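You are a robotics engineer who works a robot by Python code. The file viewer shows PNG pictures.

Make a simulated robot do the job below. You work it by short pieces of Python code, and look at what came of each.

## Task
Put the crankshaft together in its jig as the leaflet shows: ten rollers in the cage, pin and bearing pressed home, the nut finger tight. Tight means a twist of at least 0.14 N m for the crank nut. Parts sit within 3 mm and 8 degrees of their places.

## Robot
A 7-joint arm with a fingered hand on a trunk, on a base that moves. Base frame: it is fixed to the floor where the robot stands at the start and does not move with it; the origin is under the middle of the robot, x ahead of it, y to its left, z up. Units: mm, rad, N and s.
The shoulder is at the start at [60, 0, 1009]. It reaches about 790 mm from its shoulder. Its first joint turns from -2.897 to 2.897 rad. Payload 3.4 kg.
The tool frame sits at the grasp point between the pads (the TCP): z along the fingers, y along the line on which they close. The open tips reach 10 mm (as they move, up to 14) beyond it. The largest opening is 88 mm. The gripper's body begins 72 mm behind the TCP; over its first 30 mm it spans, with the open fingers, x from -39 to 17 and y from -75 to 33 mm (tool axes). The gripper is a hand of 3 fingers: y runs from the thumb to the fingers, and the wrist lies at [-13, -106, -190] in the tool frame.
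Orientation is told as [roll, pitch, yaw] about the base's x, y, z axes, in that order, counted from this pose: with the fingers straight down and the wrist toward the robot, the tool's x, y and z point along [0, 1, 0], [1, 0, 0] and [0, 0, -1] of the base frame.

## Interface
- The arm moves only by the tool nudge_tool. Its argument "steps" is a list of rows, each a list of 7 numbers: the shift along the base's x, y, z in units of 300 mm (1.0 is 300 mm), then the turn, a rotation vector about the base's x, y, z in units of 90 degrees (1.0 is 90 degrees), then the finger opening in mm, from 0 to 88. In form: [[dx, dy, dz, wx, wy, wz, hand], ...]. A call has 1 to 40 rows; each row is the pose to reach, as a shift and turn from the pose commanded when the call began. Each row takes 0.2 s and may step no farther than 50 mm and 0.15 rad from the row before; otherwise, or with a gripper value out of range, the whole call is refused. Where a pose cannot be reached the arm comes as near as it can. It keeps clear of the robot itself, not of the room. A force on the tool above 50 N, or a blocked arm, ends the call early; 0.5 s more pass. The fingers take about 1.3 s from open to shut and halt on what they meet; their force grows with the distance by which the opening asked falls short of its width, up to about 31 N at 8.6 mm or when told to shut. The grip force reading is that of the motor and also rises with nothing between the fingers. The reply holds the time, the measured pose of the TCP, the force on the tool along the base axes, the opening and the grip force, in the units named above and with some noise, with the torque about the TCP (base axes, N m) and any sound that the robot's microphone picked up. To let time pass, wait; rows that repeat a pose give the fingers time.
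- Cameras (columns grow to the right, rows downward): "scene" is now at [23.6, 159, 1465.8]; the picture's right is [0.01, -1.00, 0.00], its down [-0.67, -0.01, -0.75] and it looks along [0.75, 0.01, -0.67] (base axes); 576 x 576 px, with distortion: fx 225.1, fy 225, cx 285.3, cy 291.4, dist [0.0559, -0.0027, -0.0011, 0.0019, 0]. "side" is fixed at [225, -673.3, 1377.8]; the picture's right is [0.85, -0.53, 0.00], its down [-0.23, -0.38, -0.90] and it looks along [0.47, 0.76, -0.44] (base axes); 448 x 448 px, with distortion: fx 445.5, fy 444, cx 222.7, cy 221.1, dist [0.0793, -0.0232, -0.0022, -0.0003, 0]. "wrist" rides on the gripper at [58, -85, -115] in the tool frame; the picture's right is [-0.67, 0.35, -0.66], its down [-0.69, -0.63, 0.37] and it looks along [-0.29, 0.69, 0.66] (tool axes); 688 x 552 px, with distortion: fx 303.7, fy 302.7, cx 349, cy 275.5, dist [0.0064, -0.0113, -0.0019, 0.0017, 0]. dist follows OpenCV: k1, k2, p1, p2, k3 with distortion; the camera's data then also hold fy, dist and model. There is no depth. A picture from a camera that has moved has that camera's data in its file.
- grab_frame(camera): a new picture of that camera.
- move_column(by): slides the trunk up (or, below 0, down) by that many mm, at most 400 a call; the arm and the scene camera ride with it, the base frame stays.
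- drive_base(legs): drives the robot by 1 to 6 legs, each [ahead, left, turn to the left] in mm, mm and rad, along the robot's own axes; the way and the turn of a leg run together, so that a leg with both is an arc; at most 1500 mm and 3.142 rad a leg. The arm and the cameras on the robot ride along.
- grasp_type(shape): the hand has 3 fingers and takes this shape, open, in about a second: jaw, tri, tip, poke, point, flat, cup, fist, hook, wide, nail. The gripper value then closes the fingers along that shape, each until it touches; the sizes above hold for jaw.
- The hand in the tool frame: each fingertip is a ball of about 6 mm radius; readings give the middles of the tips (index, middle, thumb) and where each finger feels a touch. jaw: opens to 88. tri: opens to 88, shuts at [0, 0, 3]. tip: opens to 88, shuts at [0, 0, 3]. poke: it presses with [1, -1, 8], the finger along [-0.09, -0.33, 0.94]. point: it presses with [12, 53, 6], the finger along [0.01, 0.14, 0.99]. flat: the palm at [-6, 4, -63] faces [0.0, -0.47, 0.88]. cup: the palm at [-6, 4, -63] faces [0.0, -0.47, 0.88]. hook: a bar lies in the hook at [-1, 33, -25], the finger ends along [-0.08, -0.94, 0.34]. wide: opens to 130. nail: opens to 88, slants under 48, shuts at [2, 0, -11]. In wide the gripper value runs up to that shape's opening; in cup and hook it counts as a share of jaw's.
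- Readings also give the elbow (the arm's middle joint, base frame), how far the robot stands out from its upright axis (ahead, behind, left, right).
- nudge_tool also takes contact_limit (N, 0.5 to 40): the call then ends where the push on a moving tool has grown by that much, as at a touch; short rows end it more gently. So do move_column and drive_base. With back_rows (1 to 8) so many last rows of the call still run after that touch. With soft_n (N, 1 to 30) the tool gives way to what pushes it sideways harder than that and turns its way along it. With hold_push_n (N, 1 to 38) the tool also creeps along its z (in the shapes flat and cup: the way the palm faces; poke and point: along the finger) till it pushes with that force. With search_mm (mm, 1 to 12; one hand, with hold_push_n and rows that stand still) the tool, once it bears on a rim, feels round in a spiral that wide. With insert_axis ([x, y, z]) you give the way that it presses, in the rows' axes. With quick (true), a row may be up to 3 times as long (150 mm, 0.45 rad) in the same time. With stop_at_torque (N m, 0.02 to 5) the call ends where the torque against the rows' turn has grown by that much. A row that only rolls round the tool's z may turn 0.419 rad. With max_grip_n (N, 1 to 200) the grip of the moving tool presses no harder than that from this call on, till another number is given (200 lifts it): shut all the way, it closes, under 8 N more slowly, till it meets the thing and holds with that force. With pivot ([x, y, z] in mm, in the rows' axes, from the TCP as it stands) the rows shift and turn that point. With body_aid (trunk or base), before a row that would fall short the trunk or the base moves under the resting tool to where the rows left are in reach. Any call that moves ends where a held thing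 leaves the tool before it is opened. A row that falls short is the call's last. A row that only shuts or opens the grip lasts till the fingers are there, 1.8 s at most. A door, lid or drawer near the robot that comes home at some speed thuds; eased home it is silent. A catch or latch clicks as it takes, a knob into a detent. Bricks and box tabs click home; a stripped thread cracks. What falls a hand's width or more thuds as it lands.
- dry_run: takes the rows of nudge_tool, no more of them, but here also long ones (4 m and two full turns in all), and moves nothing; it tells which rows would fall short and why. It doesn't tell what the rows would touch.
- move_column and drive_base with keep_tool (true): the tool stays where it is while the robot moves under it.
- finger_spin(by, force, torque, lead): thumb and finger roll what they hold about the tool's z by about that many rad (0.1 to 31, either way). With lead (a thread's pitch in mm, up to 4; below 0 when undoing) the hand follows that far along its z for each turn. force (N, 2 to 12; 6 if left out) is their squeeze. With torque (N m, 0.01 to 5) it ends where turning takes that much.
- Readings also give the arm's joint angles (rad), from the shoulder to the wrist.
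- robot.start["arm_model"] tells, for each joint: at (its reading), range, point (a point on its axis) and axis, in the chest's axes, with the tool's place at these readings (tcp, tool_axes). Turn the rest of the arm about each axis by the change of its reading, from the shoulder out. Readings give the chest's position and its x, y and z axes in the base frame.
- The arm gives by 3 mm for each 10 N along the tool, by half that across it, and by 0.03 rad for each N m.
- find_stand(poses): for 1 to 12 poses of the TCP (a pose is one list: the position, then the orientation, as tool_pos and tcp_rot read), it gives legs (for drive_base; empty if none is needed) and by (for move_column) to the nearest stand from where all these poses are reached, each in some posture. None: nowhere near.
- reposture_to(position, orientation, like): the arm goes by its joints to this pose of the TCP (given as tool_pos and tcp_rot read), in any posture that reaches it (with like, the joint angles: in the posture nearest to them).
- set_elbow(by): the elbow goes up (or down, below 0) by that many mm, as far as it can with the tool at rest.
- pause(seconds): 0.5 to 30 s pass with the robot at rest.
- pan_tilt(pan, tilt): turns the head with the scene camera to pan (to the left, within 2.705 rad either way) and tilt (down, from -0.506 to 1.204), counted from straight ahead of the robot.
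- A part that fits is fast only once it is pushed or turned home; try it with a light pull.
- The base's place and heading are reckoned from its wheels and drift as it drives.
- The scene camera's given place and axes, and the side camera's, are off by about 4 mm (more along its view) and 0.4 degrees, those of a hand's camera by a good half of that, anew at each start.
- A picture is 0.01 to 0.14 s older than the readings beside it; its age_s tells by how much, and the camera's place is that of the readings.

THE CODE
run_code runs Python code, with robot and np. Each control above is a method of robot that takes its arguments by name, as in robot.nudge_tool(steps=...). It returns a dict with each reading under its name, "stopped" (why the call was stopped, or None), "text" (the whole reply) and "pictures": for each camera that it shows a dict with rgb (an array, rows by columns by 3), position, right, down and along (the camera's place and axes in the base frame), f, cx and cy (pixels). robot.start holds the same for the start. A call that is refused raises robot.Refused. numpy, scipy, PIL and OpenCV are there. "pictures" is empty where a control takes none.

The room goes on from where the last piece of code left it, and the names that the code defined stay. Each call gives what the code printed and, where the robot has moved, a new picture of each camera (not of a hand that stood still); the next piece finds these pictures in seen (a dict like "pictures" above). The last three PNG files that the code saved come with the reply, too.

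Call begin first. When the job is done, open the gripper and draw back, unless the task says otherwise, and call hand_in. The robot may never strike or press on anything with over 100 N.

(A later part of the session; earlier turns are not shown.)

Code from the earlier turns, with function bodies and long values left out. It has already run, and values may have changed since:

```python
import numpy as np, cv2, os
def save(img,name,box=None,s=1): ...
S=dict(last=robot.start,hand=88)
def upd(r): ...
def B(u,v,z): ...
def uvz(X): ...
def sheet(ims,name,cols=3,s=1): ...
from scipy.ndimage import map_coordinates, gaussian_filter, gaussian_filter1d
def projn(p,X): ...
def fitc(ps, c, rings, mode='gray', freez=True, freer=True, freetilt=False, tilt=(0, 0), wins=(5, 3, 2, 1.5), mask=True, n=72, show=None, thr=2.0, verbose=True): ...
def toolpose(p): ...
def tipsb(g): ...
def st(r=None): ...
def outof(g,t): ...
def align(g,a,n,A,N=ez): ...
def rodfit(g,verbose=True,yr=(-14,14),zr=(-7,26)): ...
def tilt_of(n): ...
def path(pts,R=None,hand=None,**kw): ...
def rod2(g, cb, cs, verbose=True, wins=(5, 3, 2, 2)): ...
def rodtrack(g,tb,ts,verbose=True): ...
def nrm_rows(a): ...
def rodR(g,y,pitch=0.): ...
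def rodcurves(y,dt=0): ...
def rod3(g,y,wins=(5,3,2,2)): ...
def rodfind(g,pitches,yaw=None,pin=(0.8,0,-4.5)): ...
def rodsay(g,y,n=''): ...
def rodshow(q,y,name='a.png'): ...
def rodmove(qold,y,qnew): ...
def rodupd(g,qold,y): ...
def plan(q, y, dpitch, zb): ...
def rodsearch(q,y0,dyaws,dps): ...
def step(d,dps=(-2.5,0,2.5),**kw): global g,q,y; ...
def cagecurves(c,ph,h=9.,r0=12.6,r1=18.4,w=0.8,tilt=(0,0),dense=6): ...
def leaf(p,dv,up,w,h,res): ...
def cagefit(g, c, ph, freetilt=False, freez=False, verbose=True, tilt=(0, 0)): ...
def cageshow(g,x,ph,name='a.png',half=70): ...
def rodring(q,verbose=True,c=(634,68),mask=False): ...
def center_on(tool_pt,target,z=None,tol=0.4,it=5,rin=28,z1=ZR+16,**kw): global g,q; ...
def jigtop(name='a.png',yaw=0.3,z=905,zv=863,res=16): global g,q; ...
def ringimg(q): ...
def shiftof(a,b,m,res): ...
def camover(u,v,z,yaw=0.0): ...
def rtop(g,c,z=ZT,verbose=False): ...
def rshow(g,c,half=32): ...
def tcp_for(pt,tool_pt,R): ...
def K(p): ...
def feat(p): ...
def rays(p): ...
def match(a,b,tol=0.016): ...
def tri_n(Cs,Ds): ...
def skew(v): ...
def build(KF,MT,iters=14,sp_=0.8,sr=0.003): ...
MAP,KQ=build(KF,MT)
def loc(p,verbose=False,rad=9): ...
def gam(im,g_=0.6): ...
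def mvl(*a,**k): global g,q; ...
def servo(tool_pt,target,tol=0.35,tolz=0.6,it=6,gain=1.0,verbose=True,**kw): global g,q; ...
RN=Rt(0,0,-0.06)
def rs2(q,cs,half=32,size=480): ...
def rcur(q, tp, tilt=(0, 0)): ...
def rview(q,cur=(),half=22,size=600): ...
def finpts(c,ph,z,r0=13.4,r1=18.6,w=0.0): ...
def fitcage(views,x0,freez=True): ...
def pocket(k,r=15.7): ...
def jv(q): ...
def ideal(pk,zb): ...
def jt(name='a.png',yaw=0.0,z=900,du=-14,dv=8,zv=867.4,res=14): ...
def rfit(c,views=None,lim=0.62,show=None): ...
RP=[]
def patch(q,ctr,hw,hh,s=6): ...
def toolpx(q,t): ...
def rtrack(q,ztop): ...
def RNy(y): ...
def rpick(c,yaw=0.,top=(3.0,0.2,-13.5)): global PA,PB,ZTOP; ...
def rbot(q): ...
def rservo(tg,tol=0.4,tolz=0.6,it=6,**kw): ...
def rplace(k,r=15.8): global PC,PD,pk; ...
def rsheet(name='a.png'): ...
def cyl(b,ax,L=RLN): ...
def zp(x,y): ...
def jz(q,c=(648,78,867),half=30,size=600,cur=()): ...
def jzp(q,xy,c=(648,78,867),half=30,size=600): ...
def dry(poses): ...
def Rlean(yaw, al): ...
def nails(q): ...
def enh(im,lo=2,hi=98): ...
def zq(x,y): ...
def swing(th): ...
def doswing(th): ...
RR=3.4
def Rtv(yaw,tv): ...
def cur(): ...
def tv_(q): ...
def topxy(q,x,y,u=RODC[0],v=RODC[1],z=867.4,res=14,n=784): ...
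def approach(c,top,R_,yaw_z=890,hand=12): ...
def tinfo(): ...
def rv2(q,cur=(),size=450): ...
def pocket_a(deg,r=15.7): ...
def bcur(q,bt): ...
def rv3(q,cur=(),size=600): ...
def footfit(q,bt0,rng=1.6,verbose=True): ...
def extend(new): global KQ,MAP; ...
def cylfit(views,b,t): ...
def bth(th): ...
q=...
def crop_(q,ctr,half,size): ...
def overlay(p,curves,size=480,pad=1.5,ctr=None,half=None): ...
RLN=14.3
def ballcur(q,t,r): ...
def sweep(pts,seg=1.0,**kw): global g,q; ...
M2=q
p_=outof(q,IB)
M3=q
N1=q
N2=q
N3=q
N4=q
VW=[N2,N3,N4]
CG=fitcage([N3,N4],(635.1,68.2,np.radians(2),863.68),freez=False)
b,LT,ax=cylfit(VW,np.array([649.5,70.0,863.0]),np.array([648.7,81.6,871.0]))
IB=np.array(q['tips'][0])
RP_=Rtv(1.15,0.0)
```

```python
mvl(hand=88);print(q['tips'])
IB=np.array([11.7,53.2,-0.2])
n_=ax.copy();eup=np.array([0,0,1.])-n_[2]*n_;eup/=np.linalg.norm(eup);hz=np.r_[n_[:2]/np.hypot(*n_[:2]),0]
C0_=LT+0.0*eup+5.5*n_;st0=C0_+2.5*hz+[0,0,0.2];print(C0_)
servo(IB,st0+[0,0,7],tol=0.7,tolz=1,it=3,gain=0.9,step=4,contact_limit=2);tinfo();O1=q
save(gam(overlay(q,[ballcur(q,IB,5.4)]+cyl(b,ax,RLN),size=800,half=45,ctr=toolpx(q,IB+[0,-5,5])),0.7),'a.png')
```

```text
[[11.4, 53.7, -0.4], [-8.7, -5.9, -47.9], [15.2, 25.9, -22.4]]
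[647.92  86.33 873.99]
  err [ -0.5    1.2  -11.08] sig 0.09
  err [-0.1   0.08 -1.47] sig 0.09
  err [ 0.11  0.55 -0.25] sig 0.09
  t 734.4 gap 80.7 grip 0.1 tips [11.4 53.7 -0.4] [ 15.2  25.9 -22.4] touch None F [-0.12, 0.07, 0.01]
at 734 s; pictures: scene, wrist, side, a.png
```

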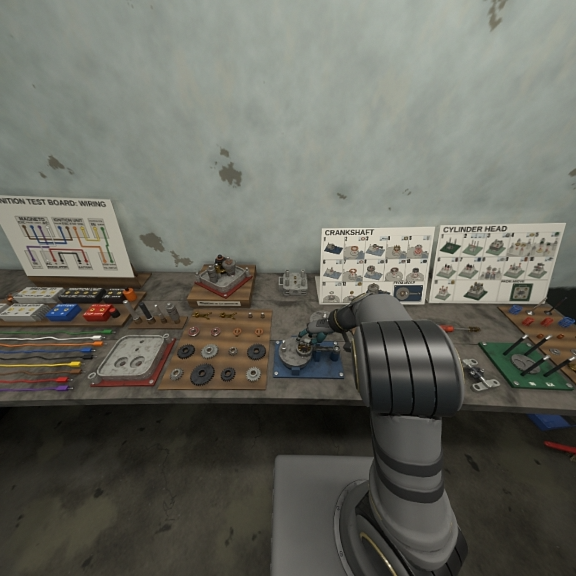

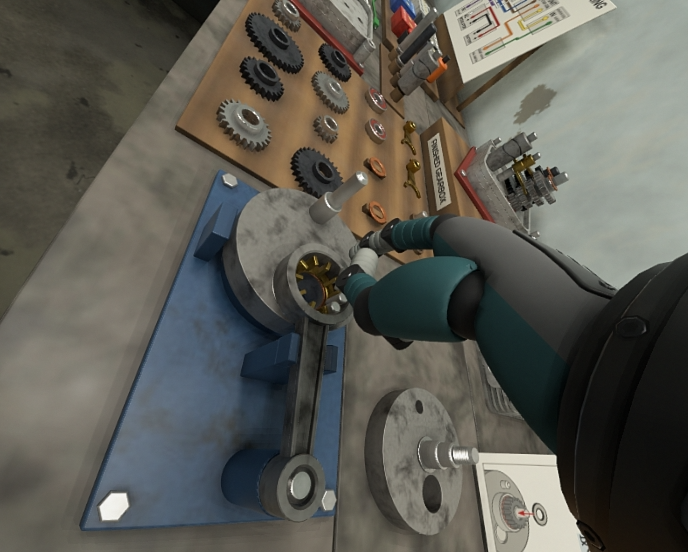

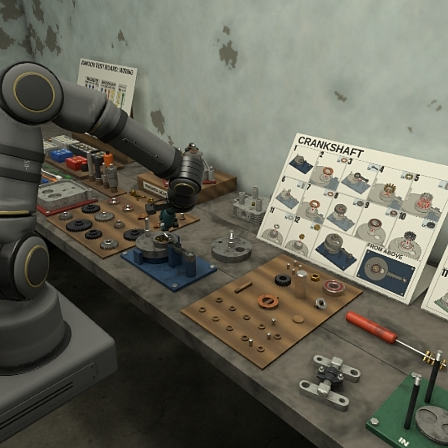

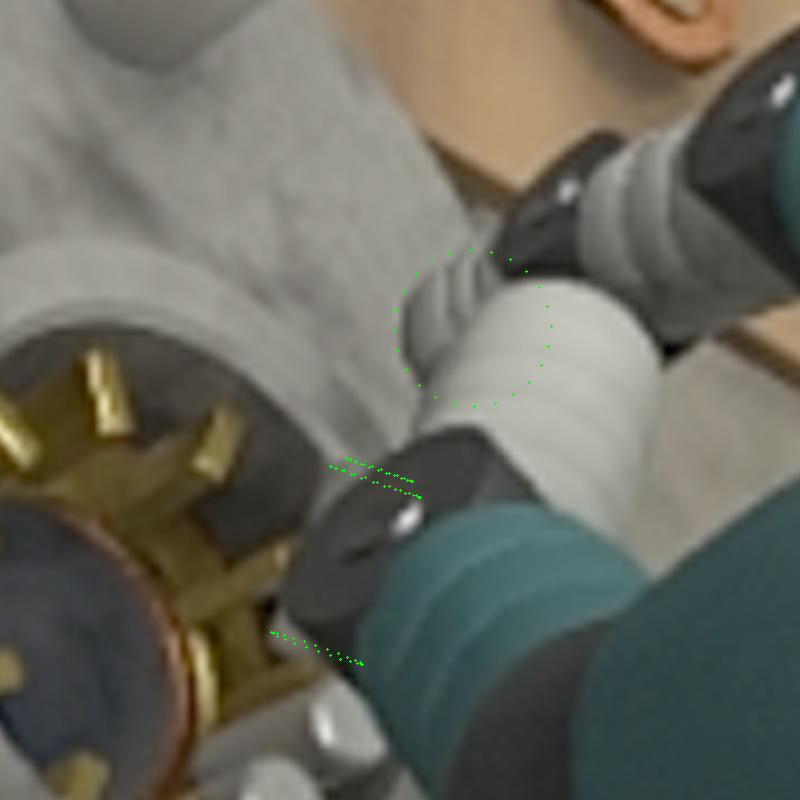

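```python
mvl(d=(0,0,30),step=10)
r=upd(robot.grasp_type(shape='tip'));S['hand']=88
mvl(d=(0,0,0.1));print(q['tips'])
IB=np.array(q['tips'][0]);RP_=Rtv(1.15,-0.04)
mvl(tcp_for(st0+[0,0,20],IB,RP_),RP_)
servo(IB,st0+[0,0,9],tol=0.7,tolz=1,it=3,gain=0.9,step=4,contact_limit=2);tinfo();O1=q;print(tipsb(q))
save(gam(overlay(q,[ballcur(q,IB,5.4)]+cyl(b,ax,RLN),size=800,half=40,ctr=toolpx(q,IB+[0,-5,5])),0.7),'a.png')
```

```text
[[-0.4, 48.6, 1.7], [-7.6, -3.5, -39.0], [-0.1, -50.0, 0.6]]
  err [ -0.85   1.7  -11.21] sig 0.09
  err [ 0.48 -1.45 -1.42] sig 0.10
  err [-0.29 -0.02 -0.14] sig 0.10
  t 740.0 gap 87.6 grip 0.0 tips [-0.4 48.6  1.7] [ -0.1 -50.    0.6] touch None F [-0.42, -0.05, -0.13] 
[[647.92  88.83 883.33]
 [632.62  36.85 921.89]
 [607.33  -0.99 880.47]]
at 740 s; pictures: scene, wrist, side, a.png
```

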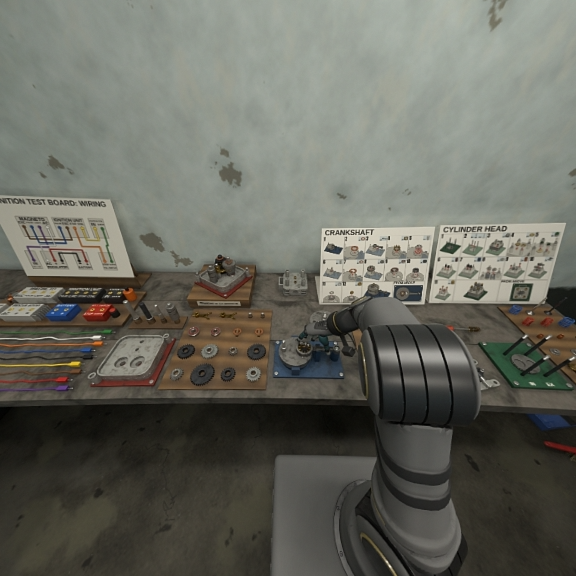

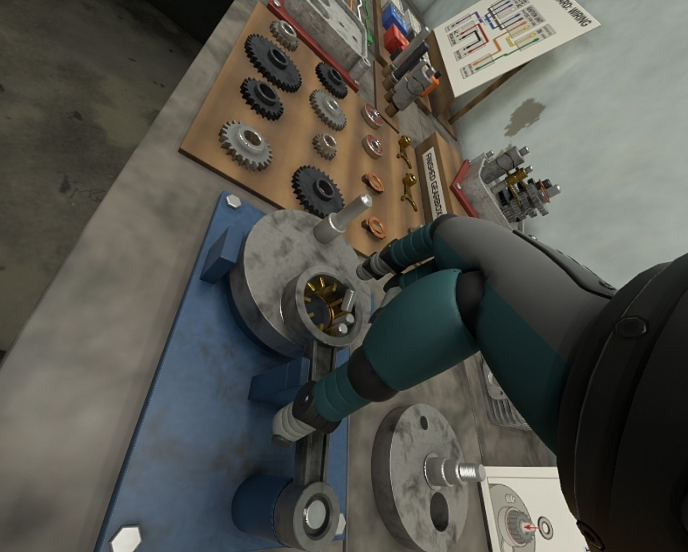

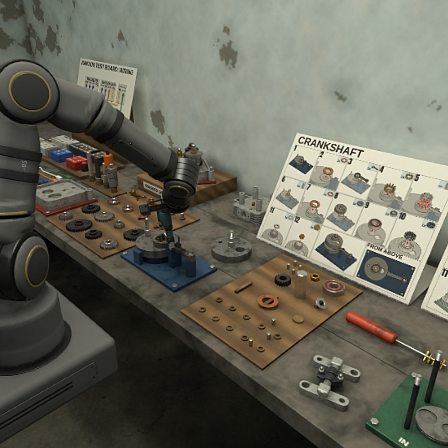

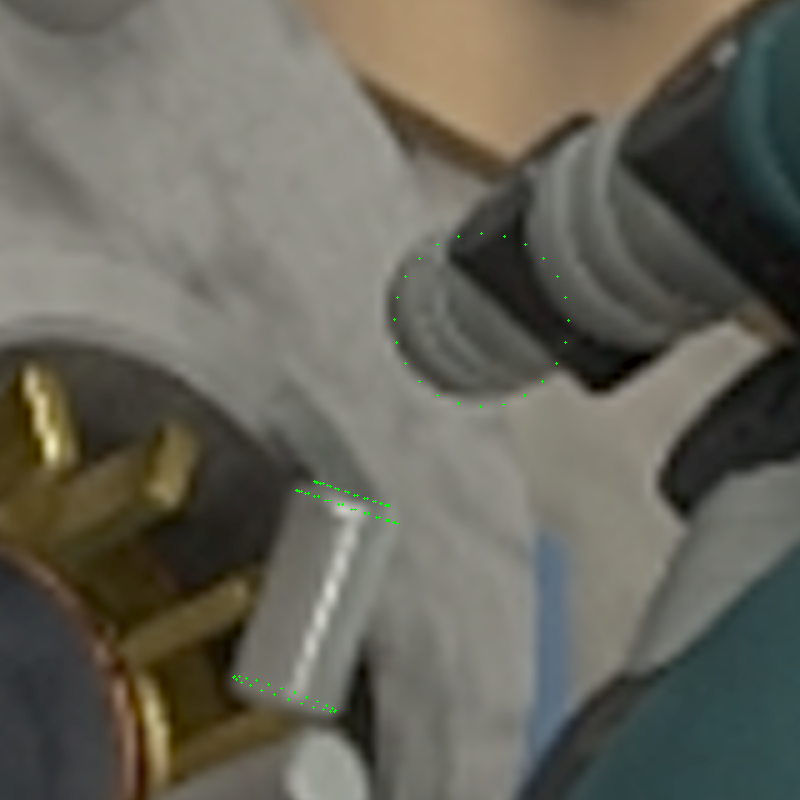

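```python
IB=np.array([0.1,48.7,1.7])
mvl(d=st0+[0,0.3,1.5]-outof(q,IB),step=3,contact_limit=1.2)
e=servo(IB,st0,tol=0.45,tolz=0.35,it=8,gain=0.75,step=2,contact_limit=1.3);tinfo();O2=q
def ov(q): return gam(overlay(q,[ballcur(q,IB,5.4)]+cyl(b,ax,RLN),size=600,half=26,ctr=projn(q,B(648,79,870))),0.7)
ims=[ov(q)]
if np.linalg.norm(e)<0.8 and not S['last']['stopped']:
    sweep([C0_+[0,-0.3,0.1],C0_+[-0.6,-2.0,1.3]],seg=0.8);O3=q;ims.append(ov(q))
sheet(ims,'a.png',2)
```

```text
err [ 0.02  0.02 -1.82] sig 0.10
  err [ 0.5  -0.07 -0.08] sig 0.10
  err [ 0.49 -0.09 -0.17] sig 0.10
  err [-0.44 -0.51  0.13] sig 0.09
  err [-0.22  0.99  0.51] sig 0.10
  err [ 0.19 -0.77 -0.31] sig 0.09
  err [0.4 0.8 0.1] sig 0.09
  err [-0.33  0.25  0.37] sig 0.10
  err [ 0.02 -0.39 -0.36] sig 0.09
  t 747.9 gap 87.6 grip 0.1 tips [-0.4 48.6  1.7] [ -0.1 -50.    0.6] touch None F [-0.16, -0.25, -0.1] 
  t 750.0 gap 87.7 grip 0.0 tips [-0.4 48.6  1.7] [ -0.1 -50.    0.6] touch None F [-0.34, 0.07, 0.7] 
  ball at [646.47  84.01 874.74]
at 750 s; pictures: scene, wrist, side, a.png
```

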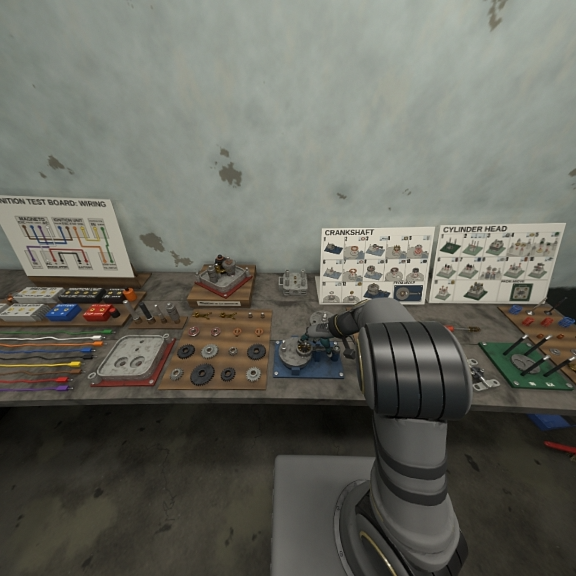

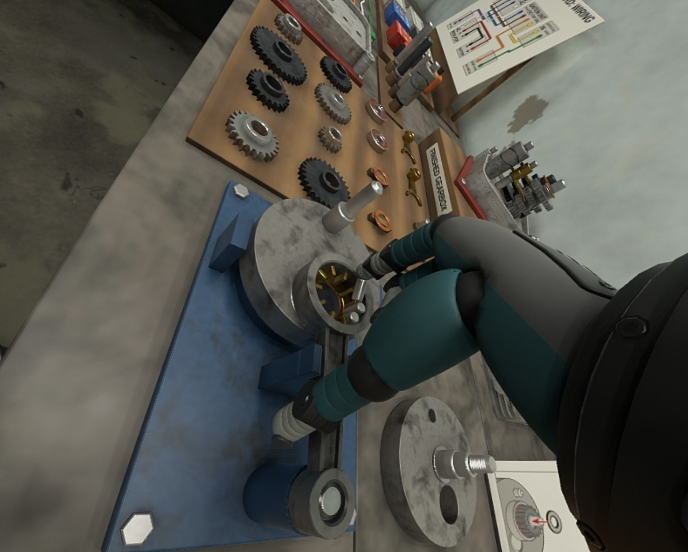

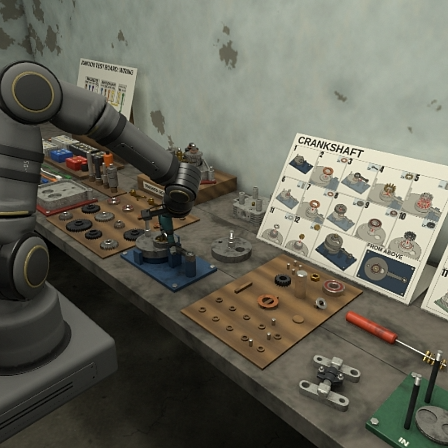

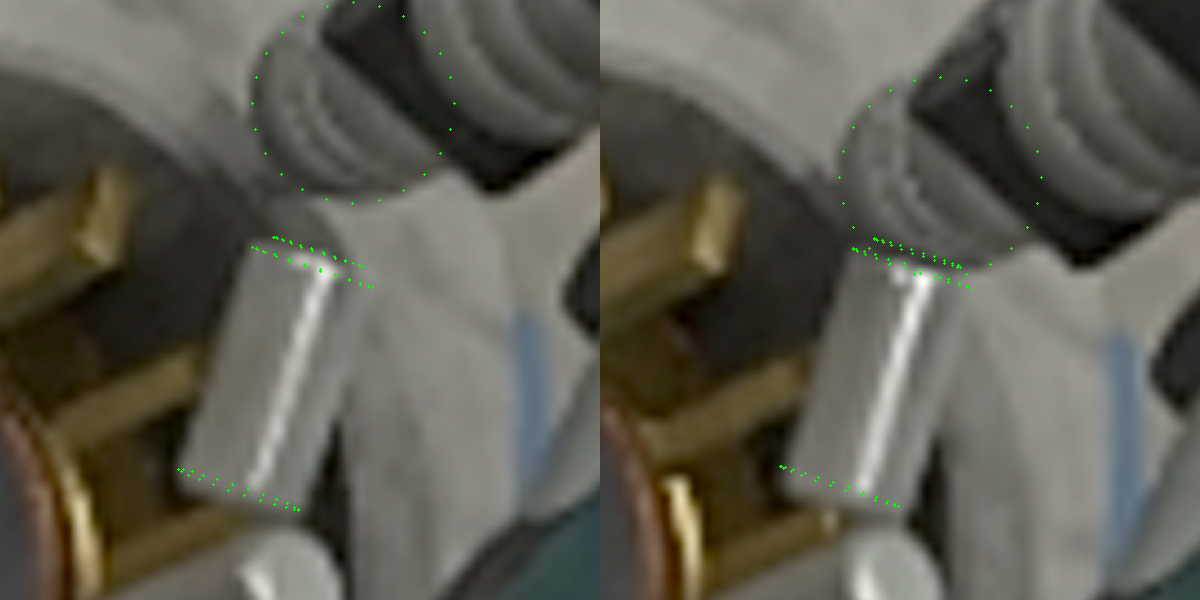

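```python
p_=outof(q,IB)
sweep([p_+np.array([0.2,-1.35,1.6])],seg=1.0);O4=q
sheet([ov(O3),ov(O4)],'a.png',2)
```

```text
t 754.0 gap 87.7 grip 0.0 tips [-0.4 48.6  1.7] [ -0.1 -50.    0.6] touch None F [-0.06, -0.05, -0.24] 
  ball at [646.91  83.21 876.24]
at 754 s; pictures: scene, wrist, side, a.png
```

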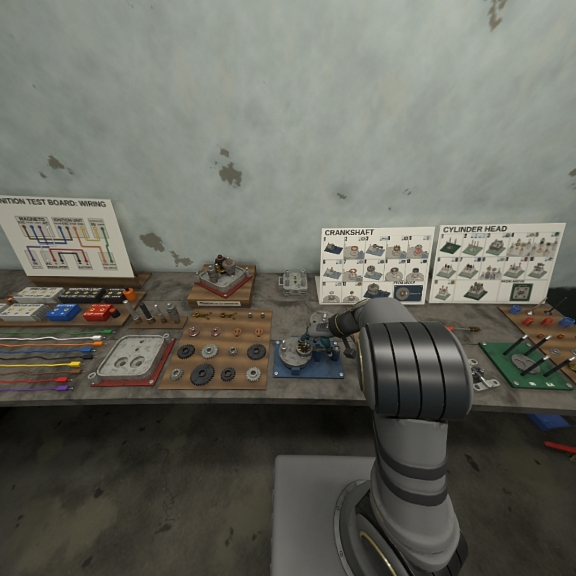

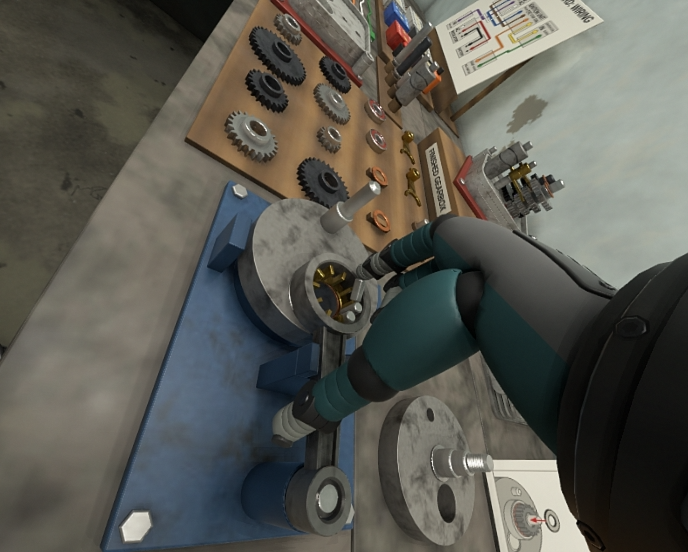

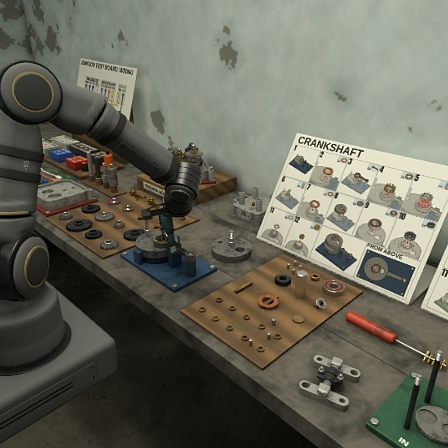

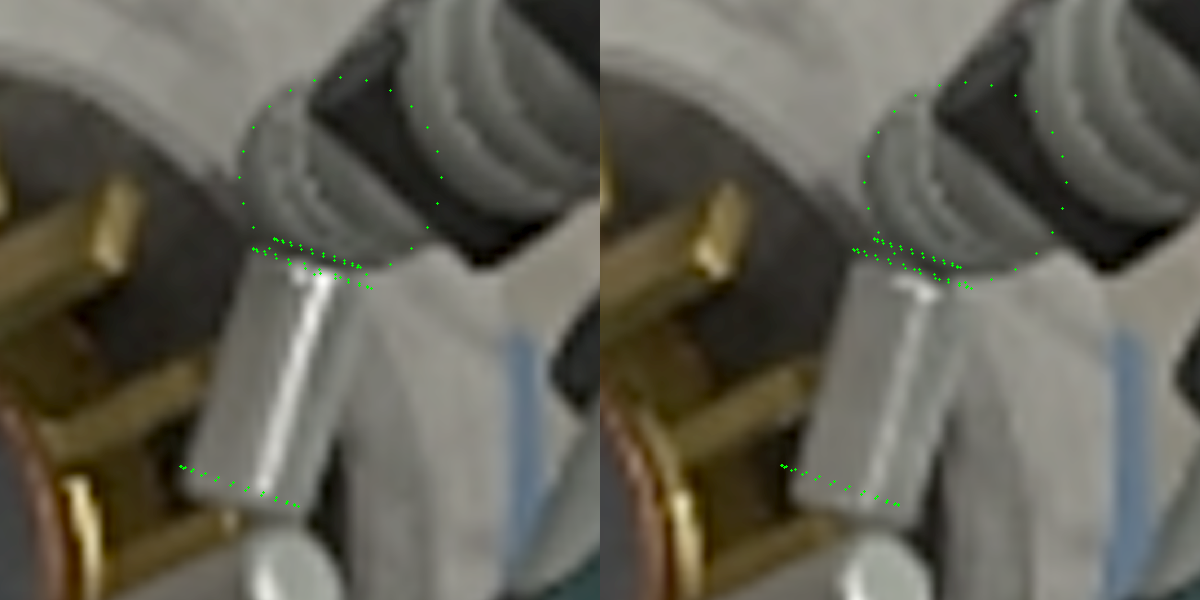

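```python
p_=outof(q,IB)
sweep([p_+np.array([0.4,-2.8,1.0])],seg=1.0);O5=q
sheet([ov(O4),ov(O5)],'a.png',2)
```

```text
t 758.0 gap 87.7 grip 0.1 tips [-0.4 48.6  1.7] [ -0.1 -50.    0.6] touch None F [-0.12, 0.13, 0.3] 
  ball at [647.91  80.61 877.66]
at 758 s; pictures: scene, wrist, side, a.png
```

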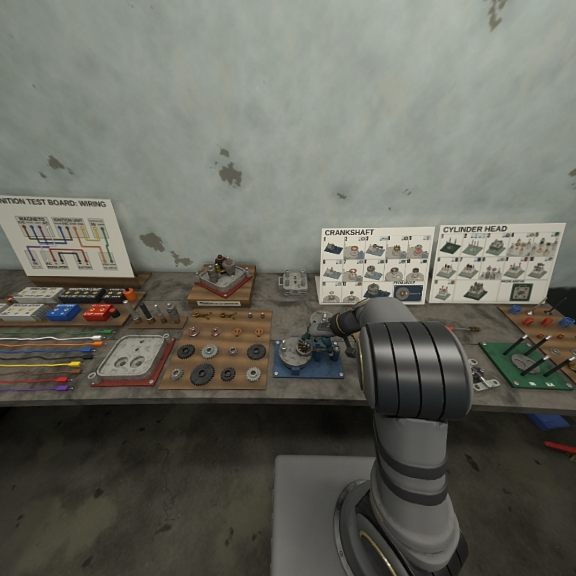

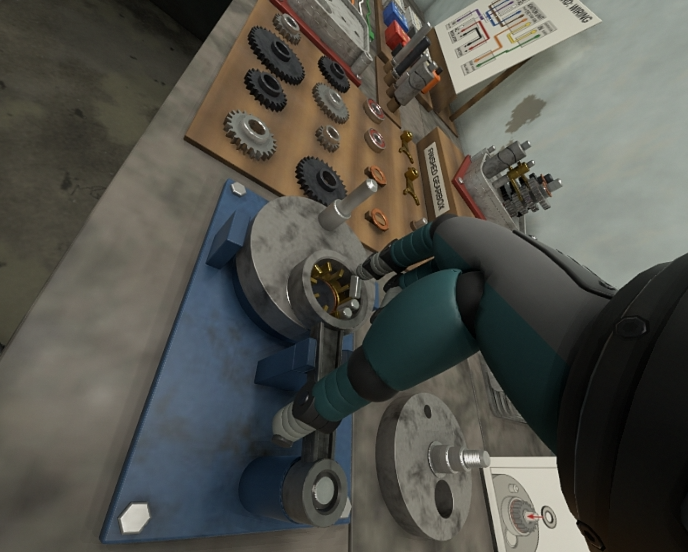

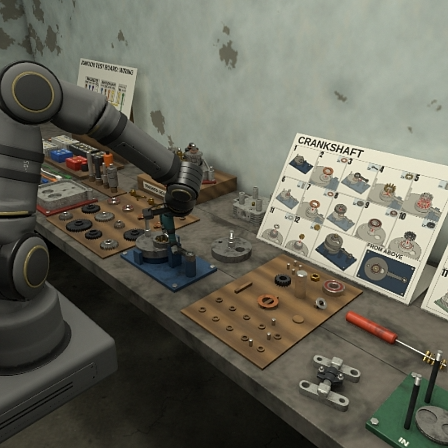

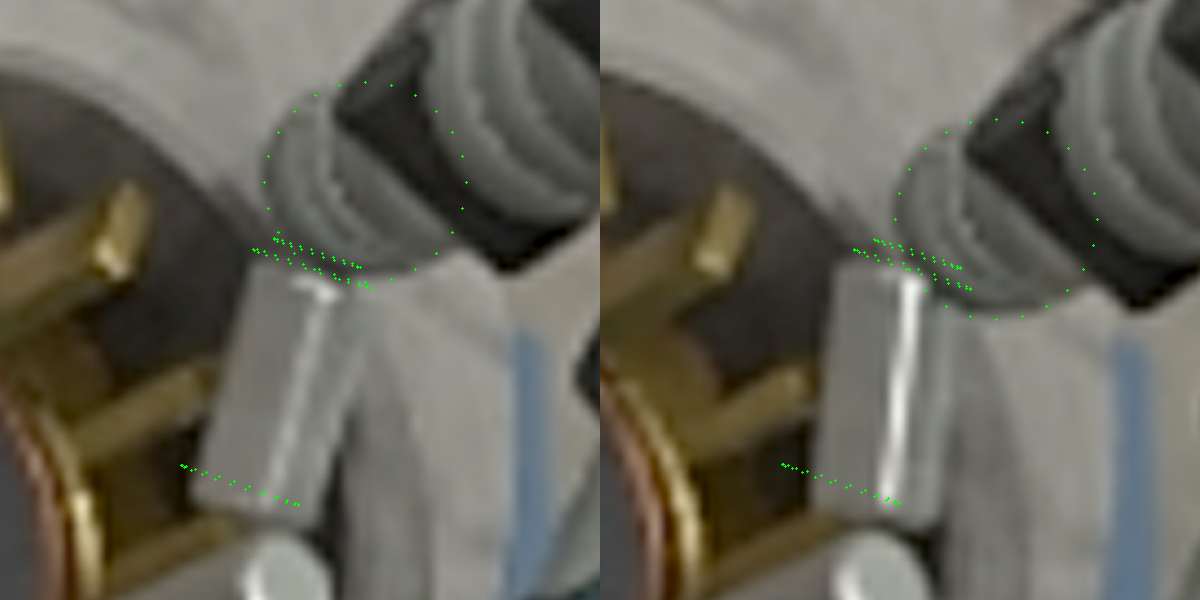

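```python
mvl(d=(0,0.5,5),step=1.5)
mvl(d=(0,0,25),step=8);P1=q
r=upd(robot.grasp_type(shape='poke'));S['hand']=88
mvl((670,40,915),Rtv(0.5,0),hand=0,max_grip_n=20);P2=q
mvl((690,10,900),RN);P3=q
jt('b.png');P4=q
VW=[P1,P2,P3,P4]
CG=fitcage([P3,P4],(635.1,68.0,np.radians(0),863.68),freez=False);print(CG,np.degrees(CG[2]))
RODC=fitc([P2,P3,P4],(635.3,68.3,867.4),[(25.1,1,0,'near'),(20.5,-1,0,'near')],freez=False,freer=False,wins=(3,2,1.5),mask=False)[:3]
sheet([jz(t_,c=(648,75,867),half=26,size=450) for t_ in VW],'a.png',4)
for yw in (-1.3,-1.0):
    print(yw);dry([((660,60,920),Rtv(-0.6,0.1)),((650,68,900),Rtv(yw,0.3)),((650,68,872),Rtv(yw,0.3))])
```

```text
[635.1   68.02  -0.05 863.68] -2.6439436586109006
c [635.4   68.45 867.4 ] tilt [0. 0.] dia [50.2 41. ] n 206 med 0.13
-1.3
would fall short: row 1, 2, 3 (row 1: joint 7 at its end (1 is at the shoulder); short by 18.0 mm and 0.157 rad; another posture of the arm reaches the last pose; with body_aid the robot looks for a place from which the rows are in reach)
fingertips at the last pose, as now bent (base frame): [[621.0, 213.0, 871.0], [616.0, 200.0, 911.0], [627.0, 207.0, 906.0]]
-1.0
would fall short: row 1, 2, 3 (row 1: joint 7 at its end (1 is at the shoulder); short by 18.0 mm and 0.157 rad; another posture of the arm reaches the last pose; with body_aid the robot looks for a place from which the rows are in reach)
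fingertips at the last pose, as now bent (base frame): [[620.0, 213.0, 871.0], [620.0, 199.0, 911.0], [628.0, 210.0, 906.0]]
at 770 s; pictures: scene, wrist, side, b.png, a.png
```

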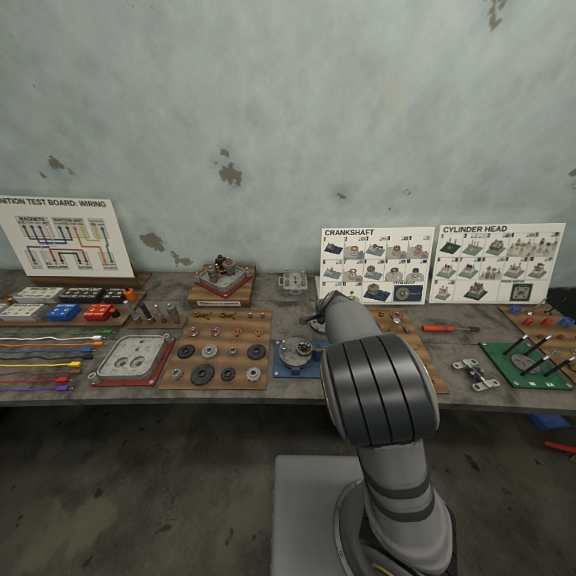

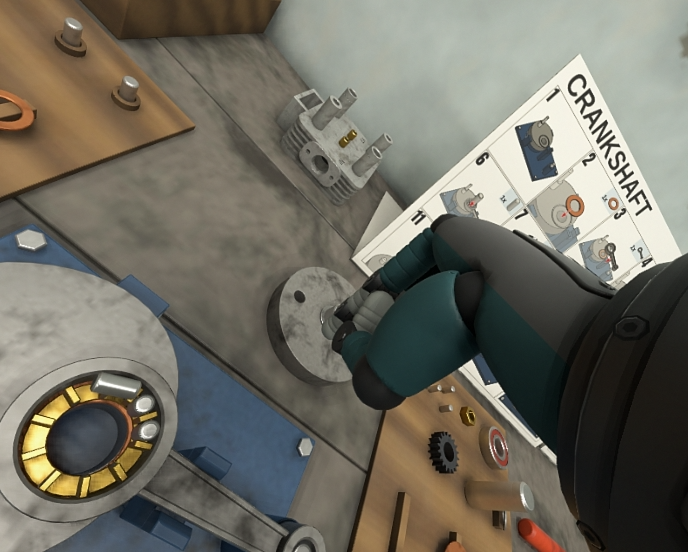

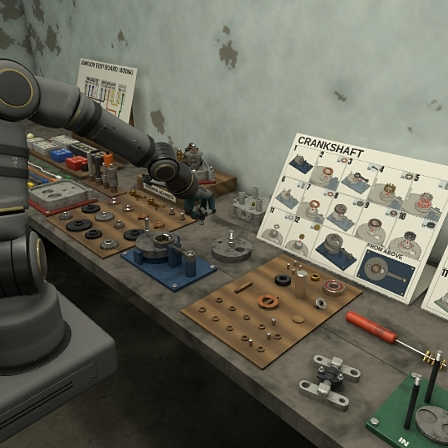

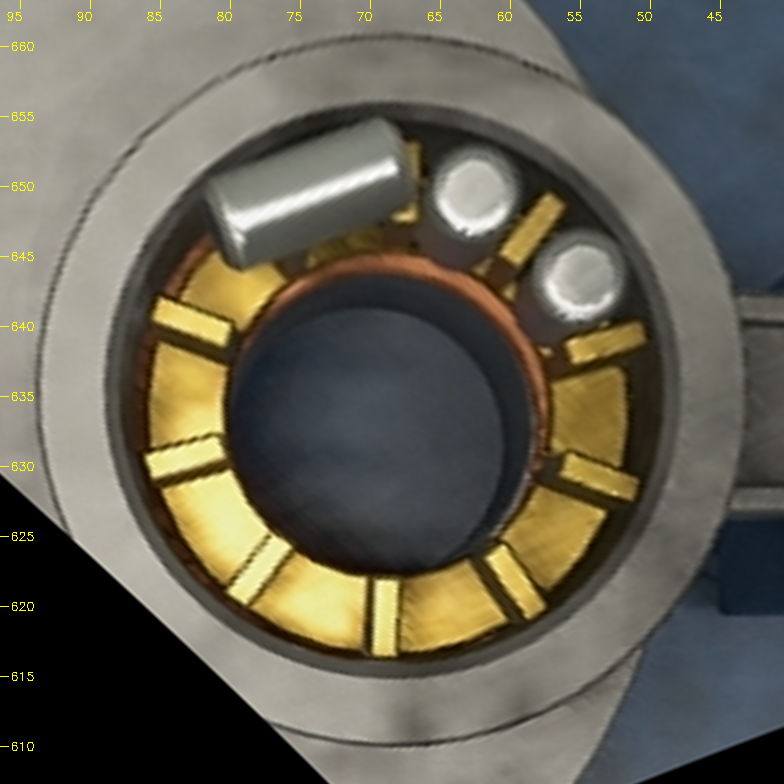

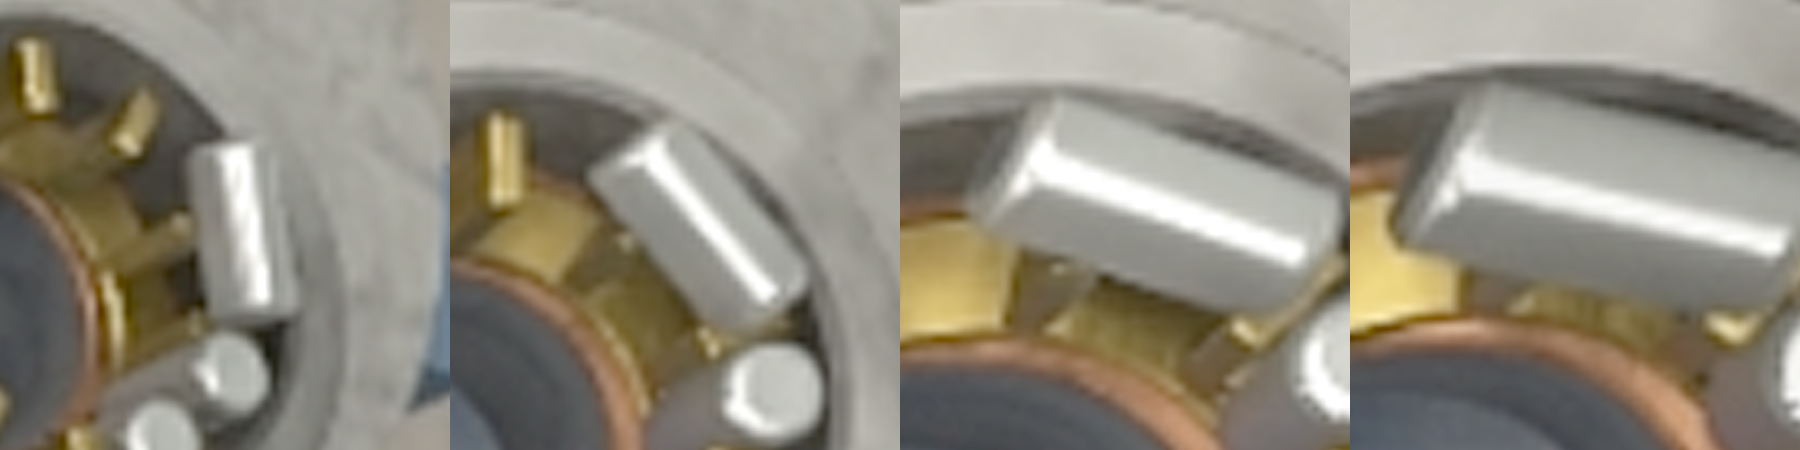

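```python
import inspect
sheet([jz(v_,c=(642,70,867),half=42,size=600) for v_ in VW],'a.png',cols=2)
for v_ in VW: print(uvz(v_['position']),uvz(toolpose(v_)[0]))
print(S['last']['joint angles'])
save(VW[-1]['rgb'],'b.png')
```

```text
[ 538.08  -23.33 1019.66] [628.62  35.77 907.22]
[ 566.66   49.87 1031.06] [671.1   40.76 915.54]
[ 595.9    68.97 1010.86] [689.19  10.76 900.22]
[ 619.88   76.11 1010.86] [713.04  17.91 900.1 ]
[-1.061, 0.347, -1.035, 2.07, -2.288, -0.257, 2.539]
at 770 s; pictures: a.png, b.png
```

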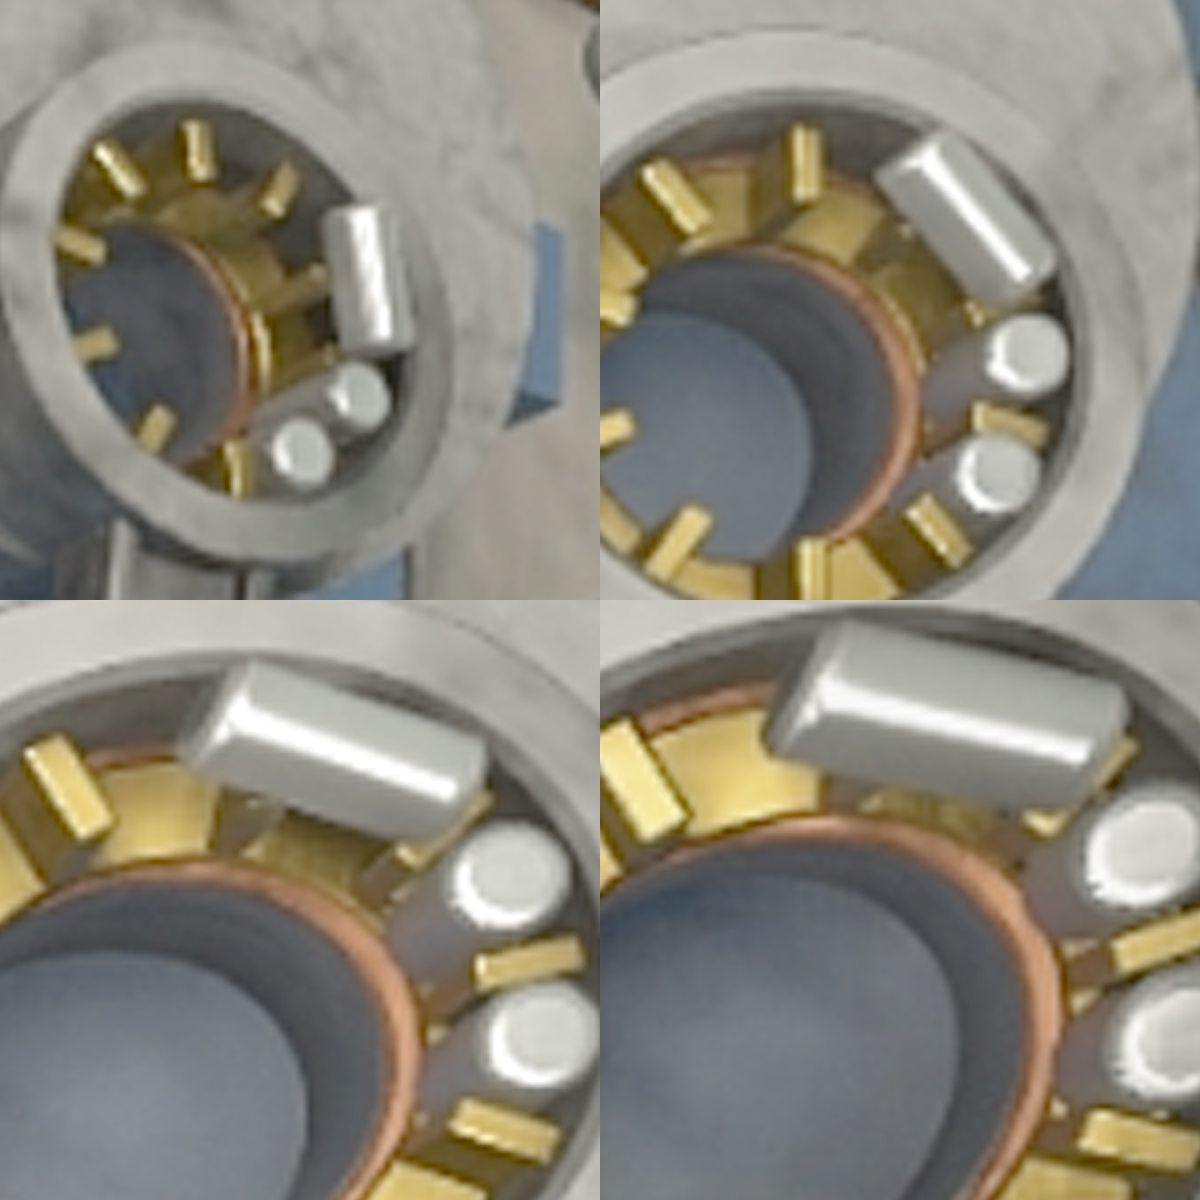

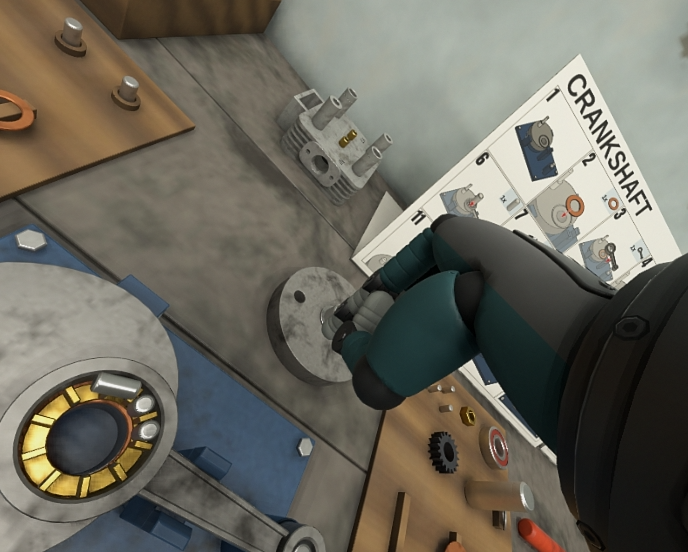

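```python
a=robot.grab_frame(camera='scene');b=robot.grab_frame(camera='side')
save(a['pictures']['scene']['rgb'],'a.png',box=(120,100,480,400),s=3)
save(b['pictures']['side']['rgb'],'b.png',s=2)
print(RP)
```

```text
[array([ 743.86, -135.28,  819.7 ]), array([ 777.78, -138.57,  819.7 ]), array([ 832.72, -144.87,  819.7 ]), array([ 820.18, -169.75,  819.7 ]), array([ 842.62, -173.51,  819.7 ]), array([ 809.99, -192.86,  819.7 ]), array([ 834.64, -194.23,  819.7 ]), array([ 635.56, -277.44,  819.7 ]), None, array([ 559.49, -286.42,  819.7 ])]
at 770 s; pictures: a.png, b.png
```

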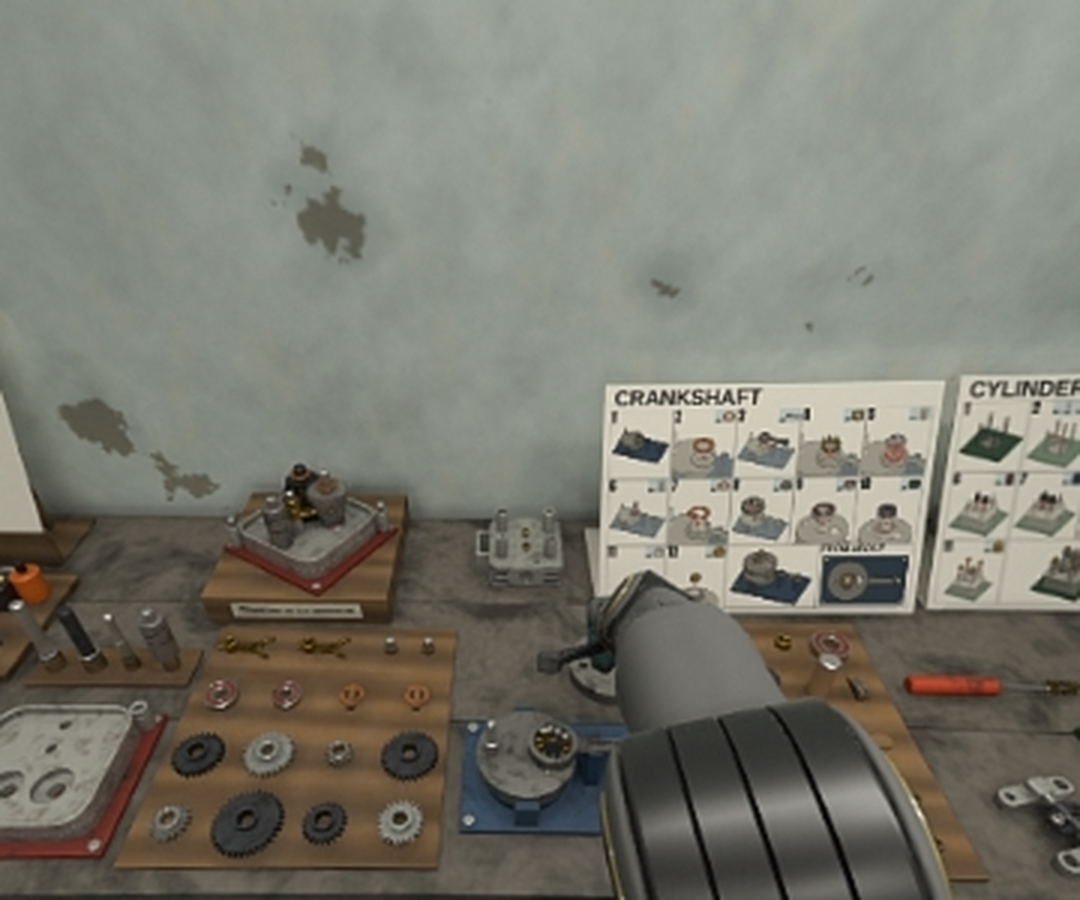

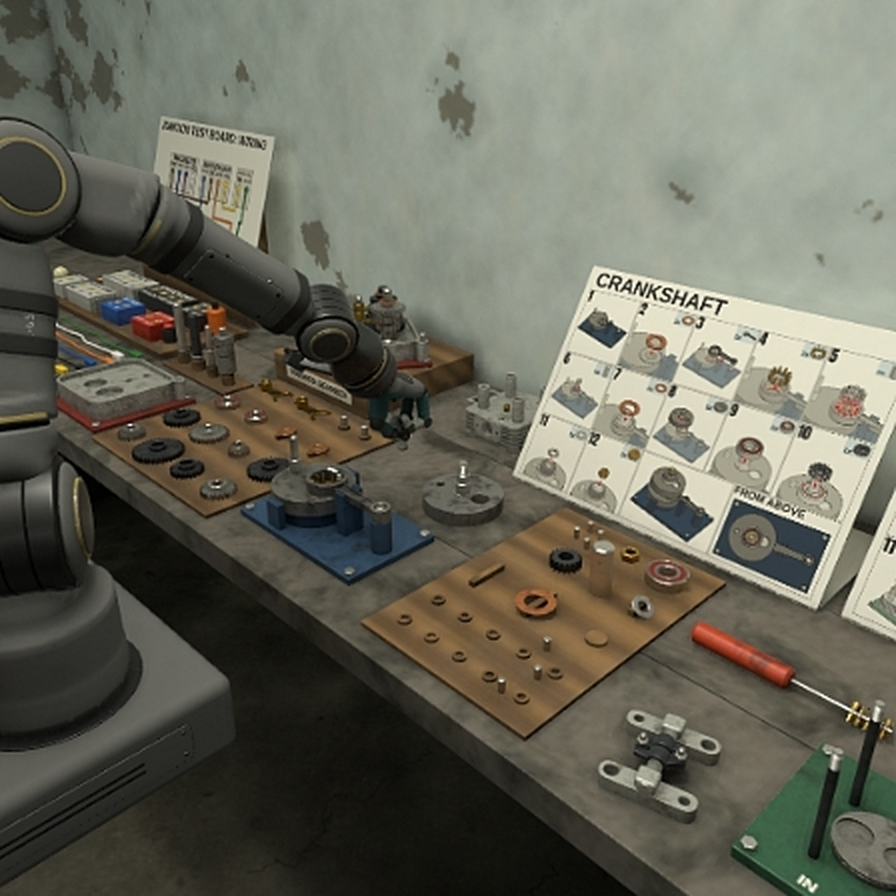

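```python
from scipy.optimize import minimize
def axof(h,e): return np.array([np.cos(h)*np.cos(e),np.sin(h)*np.cos(e),np.sin(e)])
def lcurves(v_,c,ax):
    b=c-ax*RLN/2;t=c+ax*RLN/2;cam=uvz(v_['position']);w0=cam-c;w=w0-(w0@ax)*ax;w/=np.linalg.norm(w);s=np.cross(ax,w)
    L=np.linspace(1.2,RLN-1.2,12)[:,None];o=[b+L*ax+RR*s,b+L*ax-RR*s]
    th=np.linspace(-1.4,1.4,10)[:,None]
    for e_,sg in ((t,1),(b,-1)):
        f=sg*(cam-e_)@ax/np.linalg.norm(cam-e_)
        if f>0.08: o.append(e_+(RR-0.9)*(np.cos(th+np.pi)*w+np.sin(th+np.pi)*s));o.append(e_-sg*0.9*ax+RR*(np.cos(th)*w+np.sin(th)*s))
        elif f>-0.6: o.append(e_+(RR-0.9)*(np.cos(th)*w+np.sin(th)*s))
        else: o.append(e_-sg*0.9*ax+RR*(np.cos(th)*w+np.sin(th)*s))
    return [np.array([B(*p_) for p_ in c_]) for c_ in o]
def lfit(views,x0):
    ims=[np.log(gaussian_filter(v_['rgb'].astype(float),(0.5,0.5,0))+12) for v_ in views]
    def sc(x):
        ax=axof(x[3]/7,x[4]/7);s=0
        for v_,im in zip(views,ims):
            cs=lcurves(v_,x[:3],ax);n_=0;s_=0
            for c_ in cs:
                a=projn(v_,c_);tt=np.gradient(a,axis=0);n=np.c_[tt[:,1],-tt[:,0]];n/=np.linalg.norm(n,axis=1)[:,None]
                d=np.stack([map_coordinates(im[...,c],(a+0.6*n).T[::-1],order=1)-map_coordinates(im[...,c],(a-0.6*n).T[::-1],order=1) for c in range(3)],1)
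                s_+=np.sum(np.sqrt(np.linalg.norm(d,axis=1)+0.02));n_+=len(a)
            s+=s_/n_
        return -s
    x=np.array(x0,float);x[3:]*=7
    for k in range(2):
        so=minimize(sc,x,method='Nelder-Mead',options=dict(initial_simplex=x+np.r_[np.zeros((1,5)),0.4*np.eye(5)],xatol=0.02,fatol=0.001));x=so.x
    x=x.copy();x[3:]/=7;return x
def polar(p): d=np.array(p[:2])-RODC[:2];return np.array([np.degrees(np.arctan2(d[1],d[0])),np.hypot(*d),p[2]])
def pol(a,r,z): return np.array([RODC[0]+r*np.cos(np.radians(a)),RODC[1]+r*np.sin(np.radians(a)),z])
LX=lfit(VW,[649.2,74,867.1,np.radians(108),0.0]);ax=axof(*LX[3:]);print(LX,np.degrees(LX[3:]))
print('foot',polar(LX[:3]-ax*RLN/2),'mid',polar(LX[:3]),'free',polar(LX[:3]+ax*RLN/2))
CG=fitcage(VW,CG,freez=False);print(CG,np.degrees(CG[2]))
sheet([jz(v_,c=LX[:3],half=26,size=600,cur=lcurves(v_,LX[:3],ax)) for v_ in VW],'a.png',cols=2)
for j in robot.start['arm_model']['joints'] if isinstance(robot.start['arm_model'],dict) and 'joints' in robot.start['arm_model'] else [robot.start['arm_model']]: print(j)
for k in KQ[::4]: print(uvz(toolpose(k)[0]),k['q'])
```

```text
[649.49  74.18 867.34   1.94   0.03] [110.95   2.  ]
foot [ -3.26  16.67 867.09] mid [ 22.12  15.21 867.34] free [ 47.07  16.94 867.59]
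[635.11  68.03  -0.05 863.68] -2.680969193042527
{'at': [0.46112, -0.20316, -0.56392, 2.04169, 0.53145, 0.98506, -1.26868], 'range': [[-2.86234, 2.86234], [-1.46608, 2.05949], [-2.56563, 2.56563], [0.03491, 2.56563], [-2.86234, 2.86234], [-2.00713, 2.00713], [-3.00197, 3.00197]], 'point': [[60.6, -0.2, -153.2], [60.8, -0.2, 0.3], [46.7, 6.8, 76.8], [31.2, -5.9, 261.2], [86.2, -95.4, 264.6], [198.3, -263.4, 202.7], [240.4, -263.4, 146.8]], 'axis': [[-0.0008, 0.0002, -1.0], [0.445, 0.8955, -0.0001], [-0.1799, 0.0896, 0.9796], [0.8449, 0.524, 0.1073], [0.5305, -0.7955, -0.2929], [0.7629, 0.2974, 0.574], [0.6012, 0.0002, -0.7991]], 'slides': [False, False, False, False, False, False, False], 'tcp': [304.0, -250.7, 12.9], 'tool_axes': [[0.0, 1.0, 0.0002], [1.0, 0.0, -0.0008], [-0.0008, 0.0002, -1.0]]}
[ 819.98 -183.42  889.95] [0.415, 0.693, 0.124, 1.34, 0.258, 0.513, -0.531]
[ 742.27 -136.5   842.19] [0.531, 0.496, 0.284, 1.864, 0.33, 0.188, -0.627]
[ 741.32 -259.12  893.92] [0.775, 0.553, 0.293, 1.576, 0.361, 0.499, -0.833]
[ 558.85 -284.89  844.44] [1.627, 0.354, 0.763, 2.185, 0.757, 0.391, -1.602]
[658.48 -19.76 909.31] [0.202, 0.003, 0.22, 2.255, -0.051, 0.229, 0.061]
[699.6   60.58 916.32] [0.131, 0.183, 0.4, 2.025, -0.607, 0.375, 0.744]
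[645.87  79.35 900.84] [-0.279, 0.03, 0.042, 2.258, -0.511, 0.206, 0.386]
[625.29  80.01 905.84] [0.417, -0.106, 0.754, 2.391, -0.005, 0.079, -0.463]
[722.83  41.42 898.26] [0.129, 0.286, 0.251, 1.946, 0.183, 0.284, -0.367]
at 770 s; pictures: a.png
```

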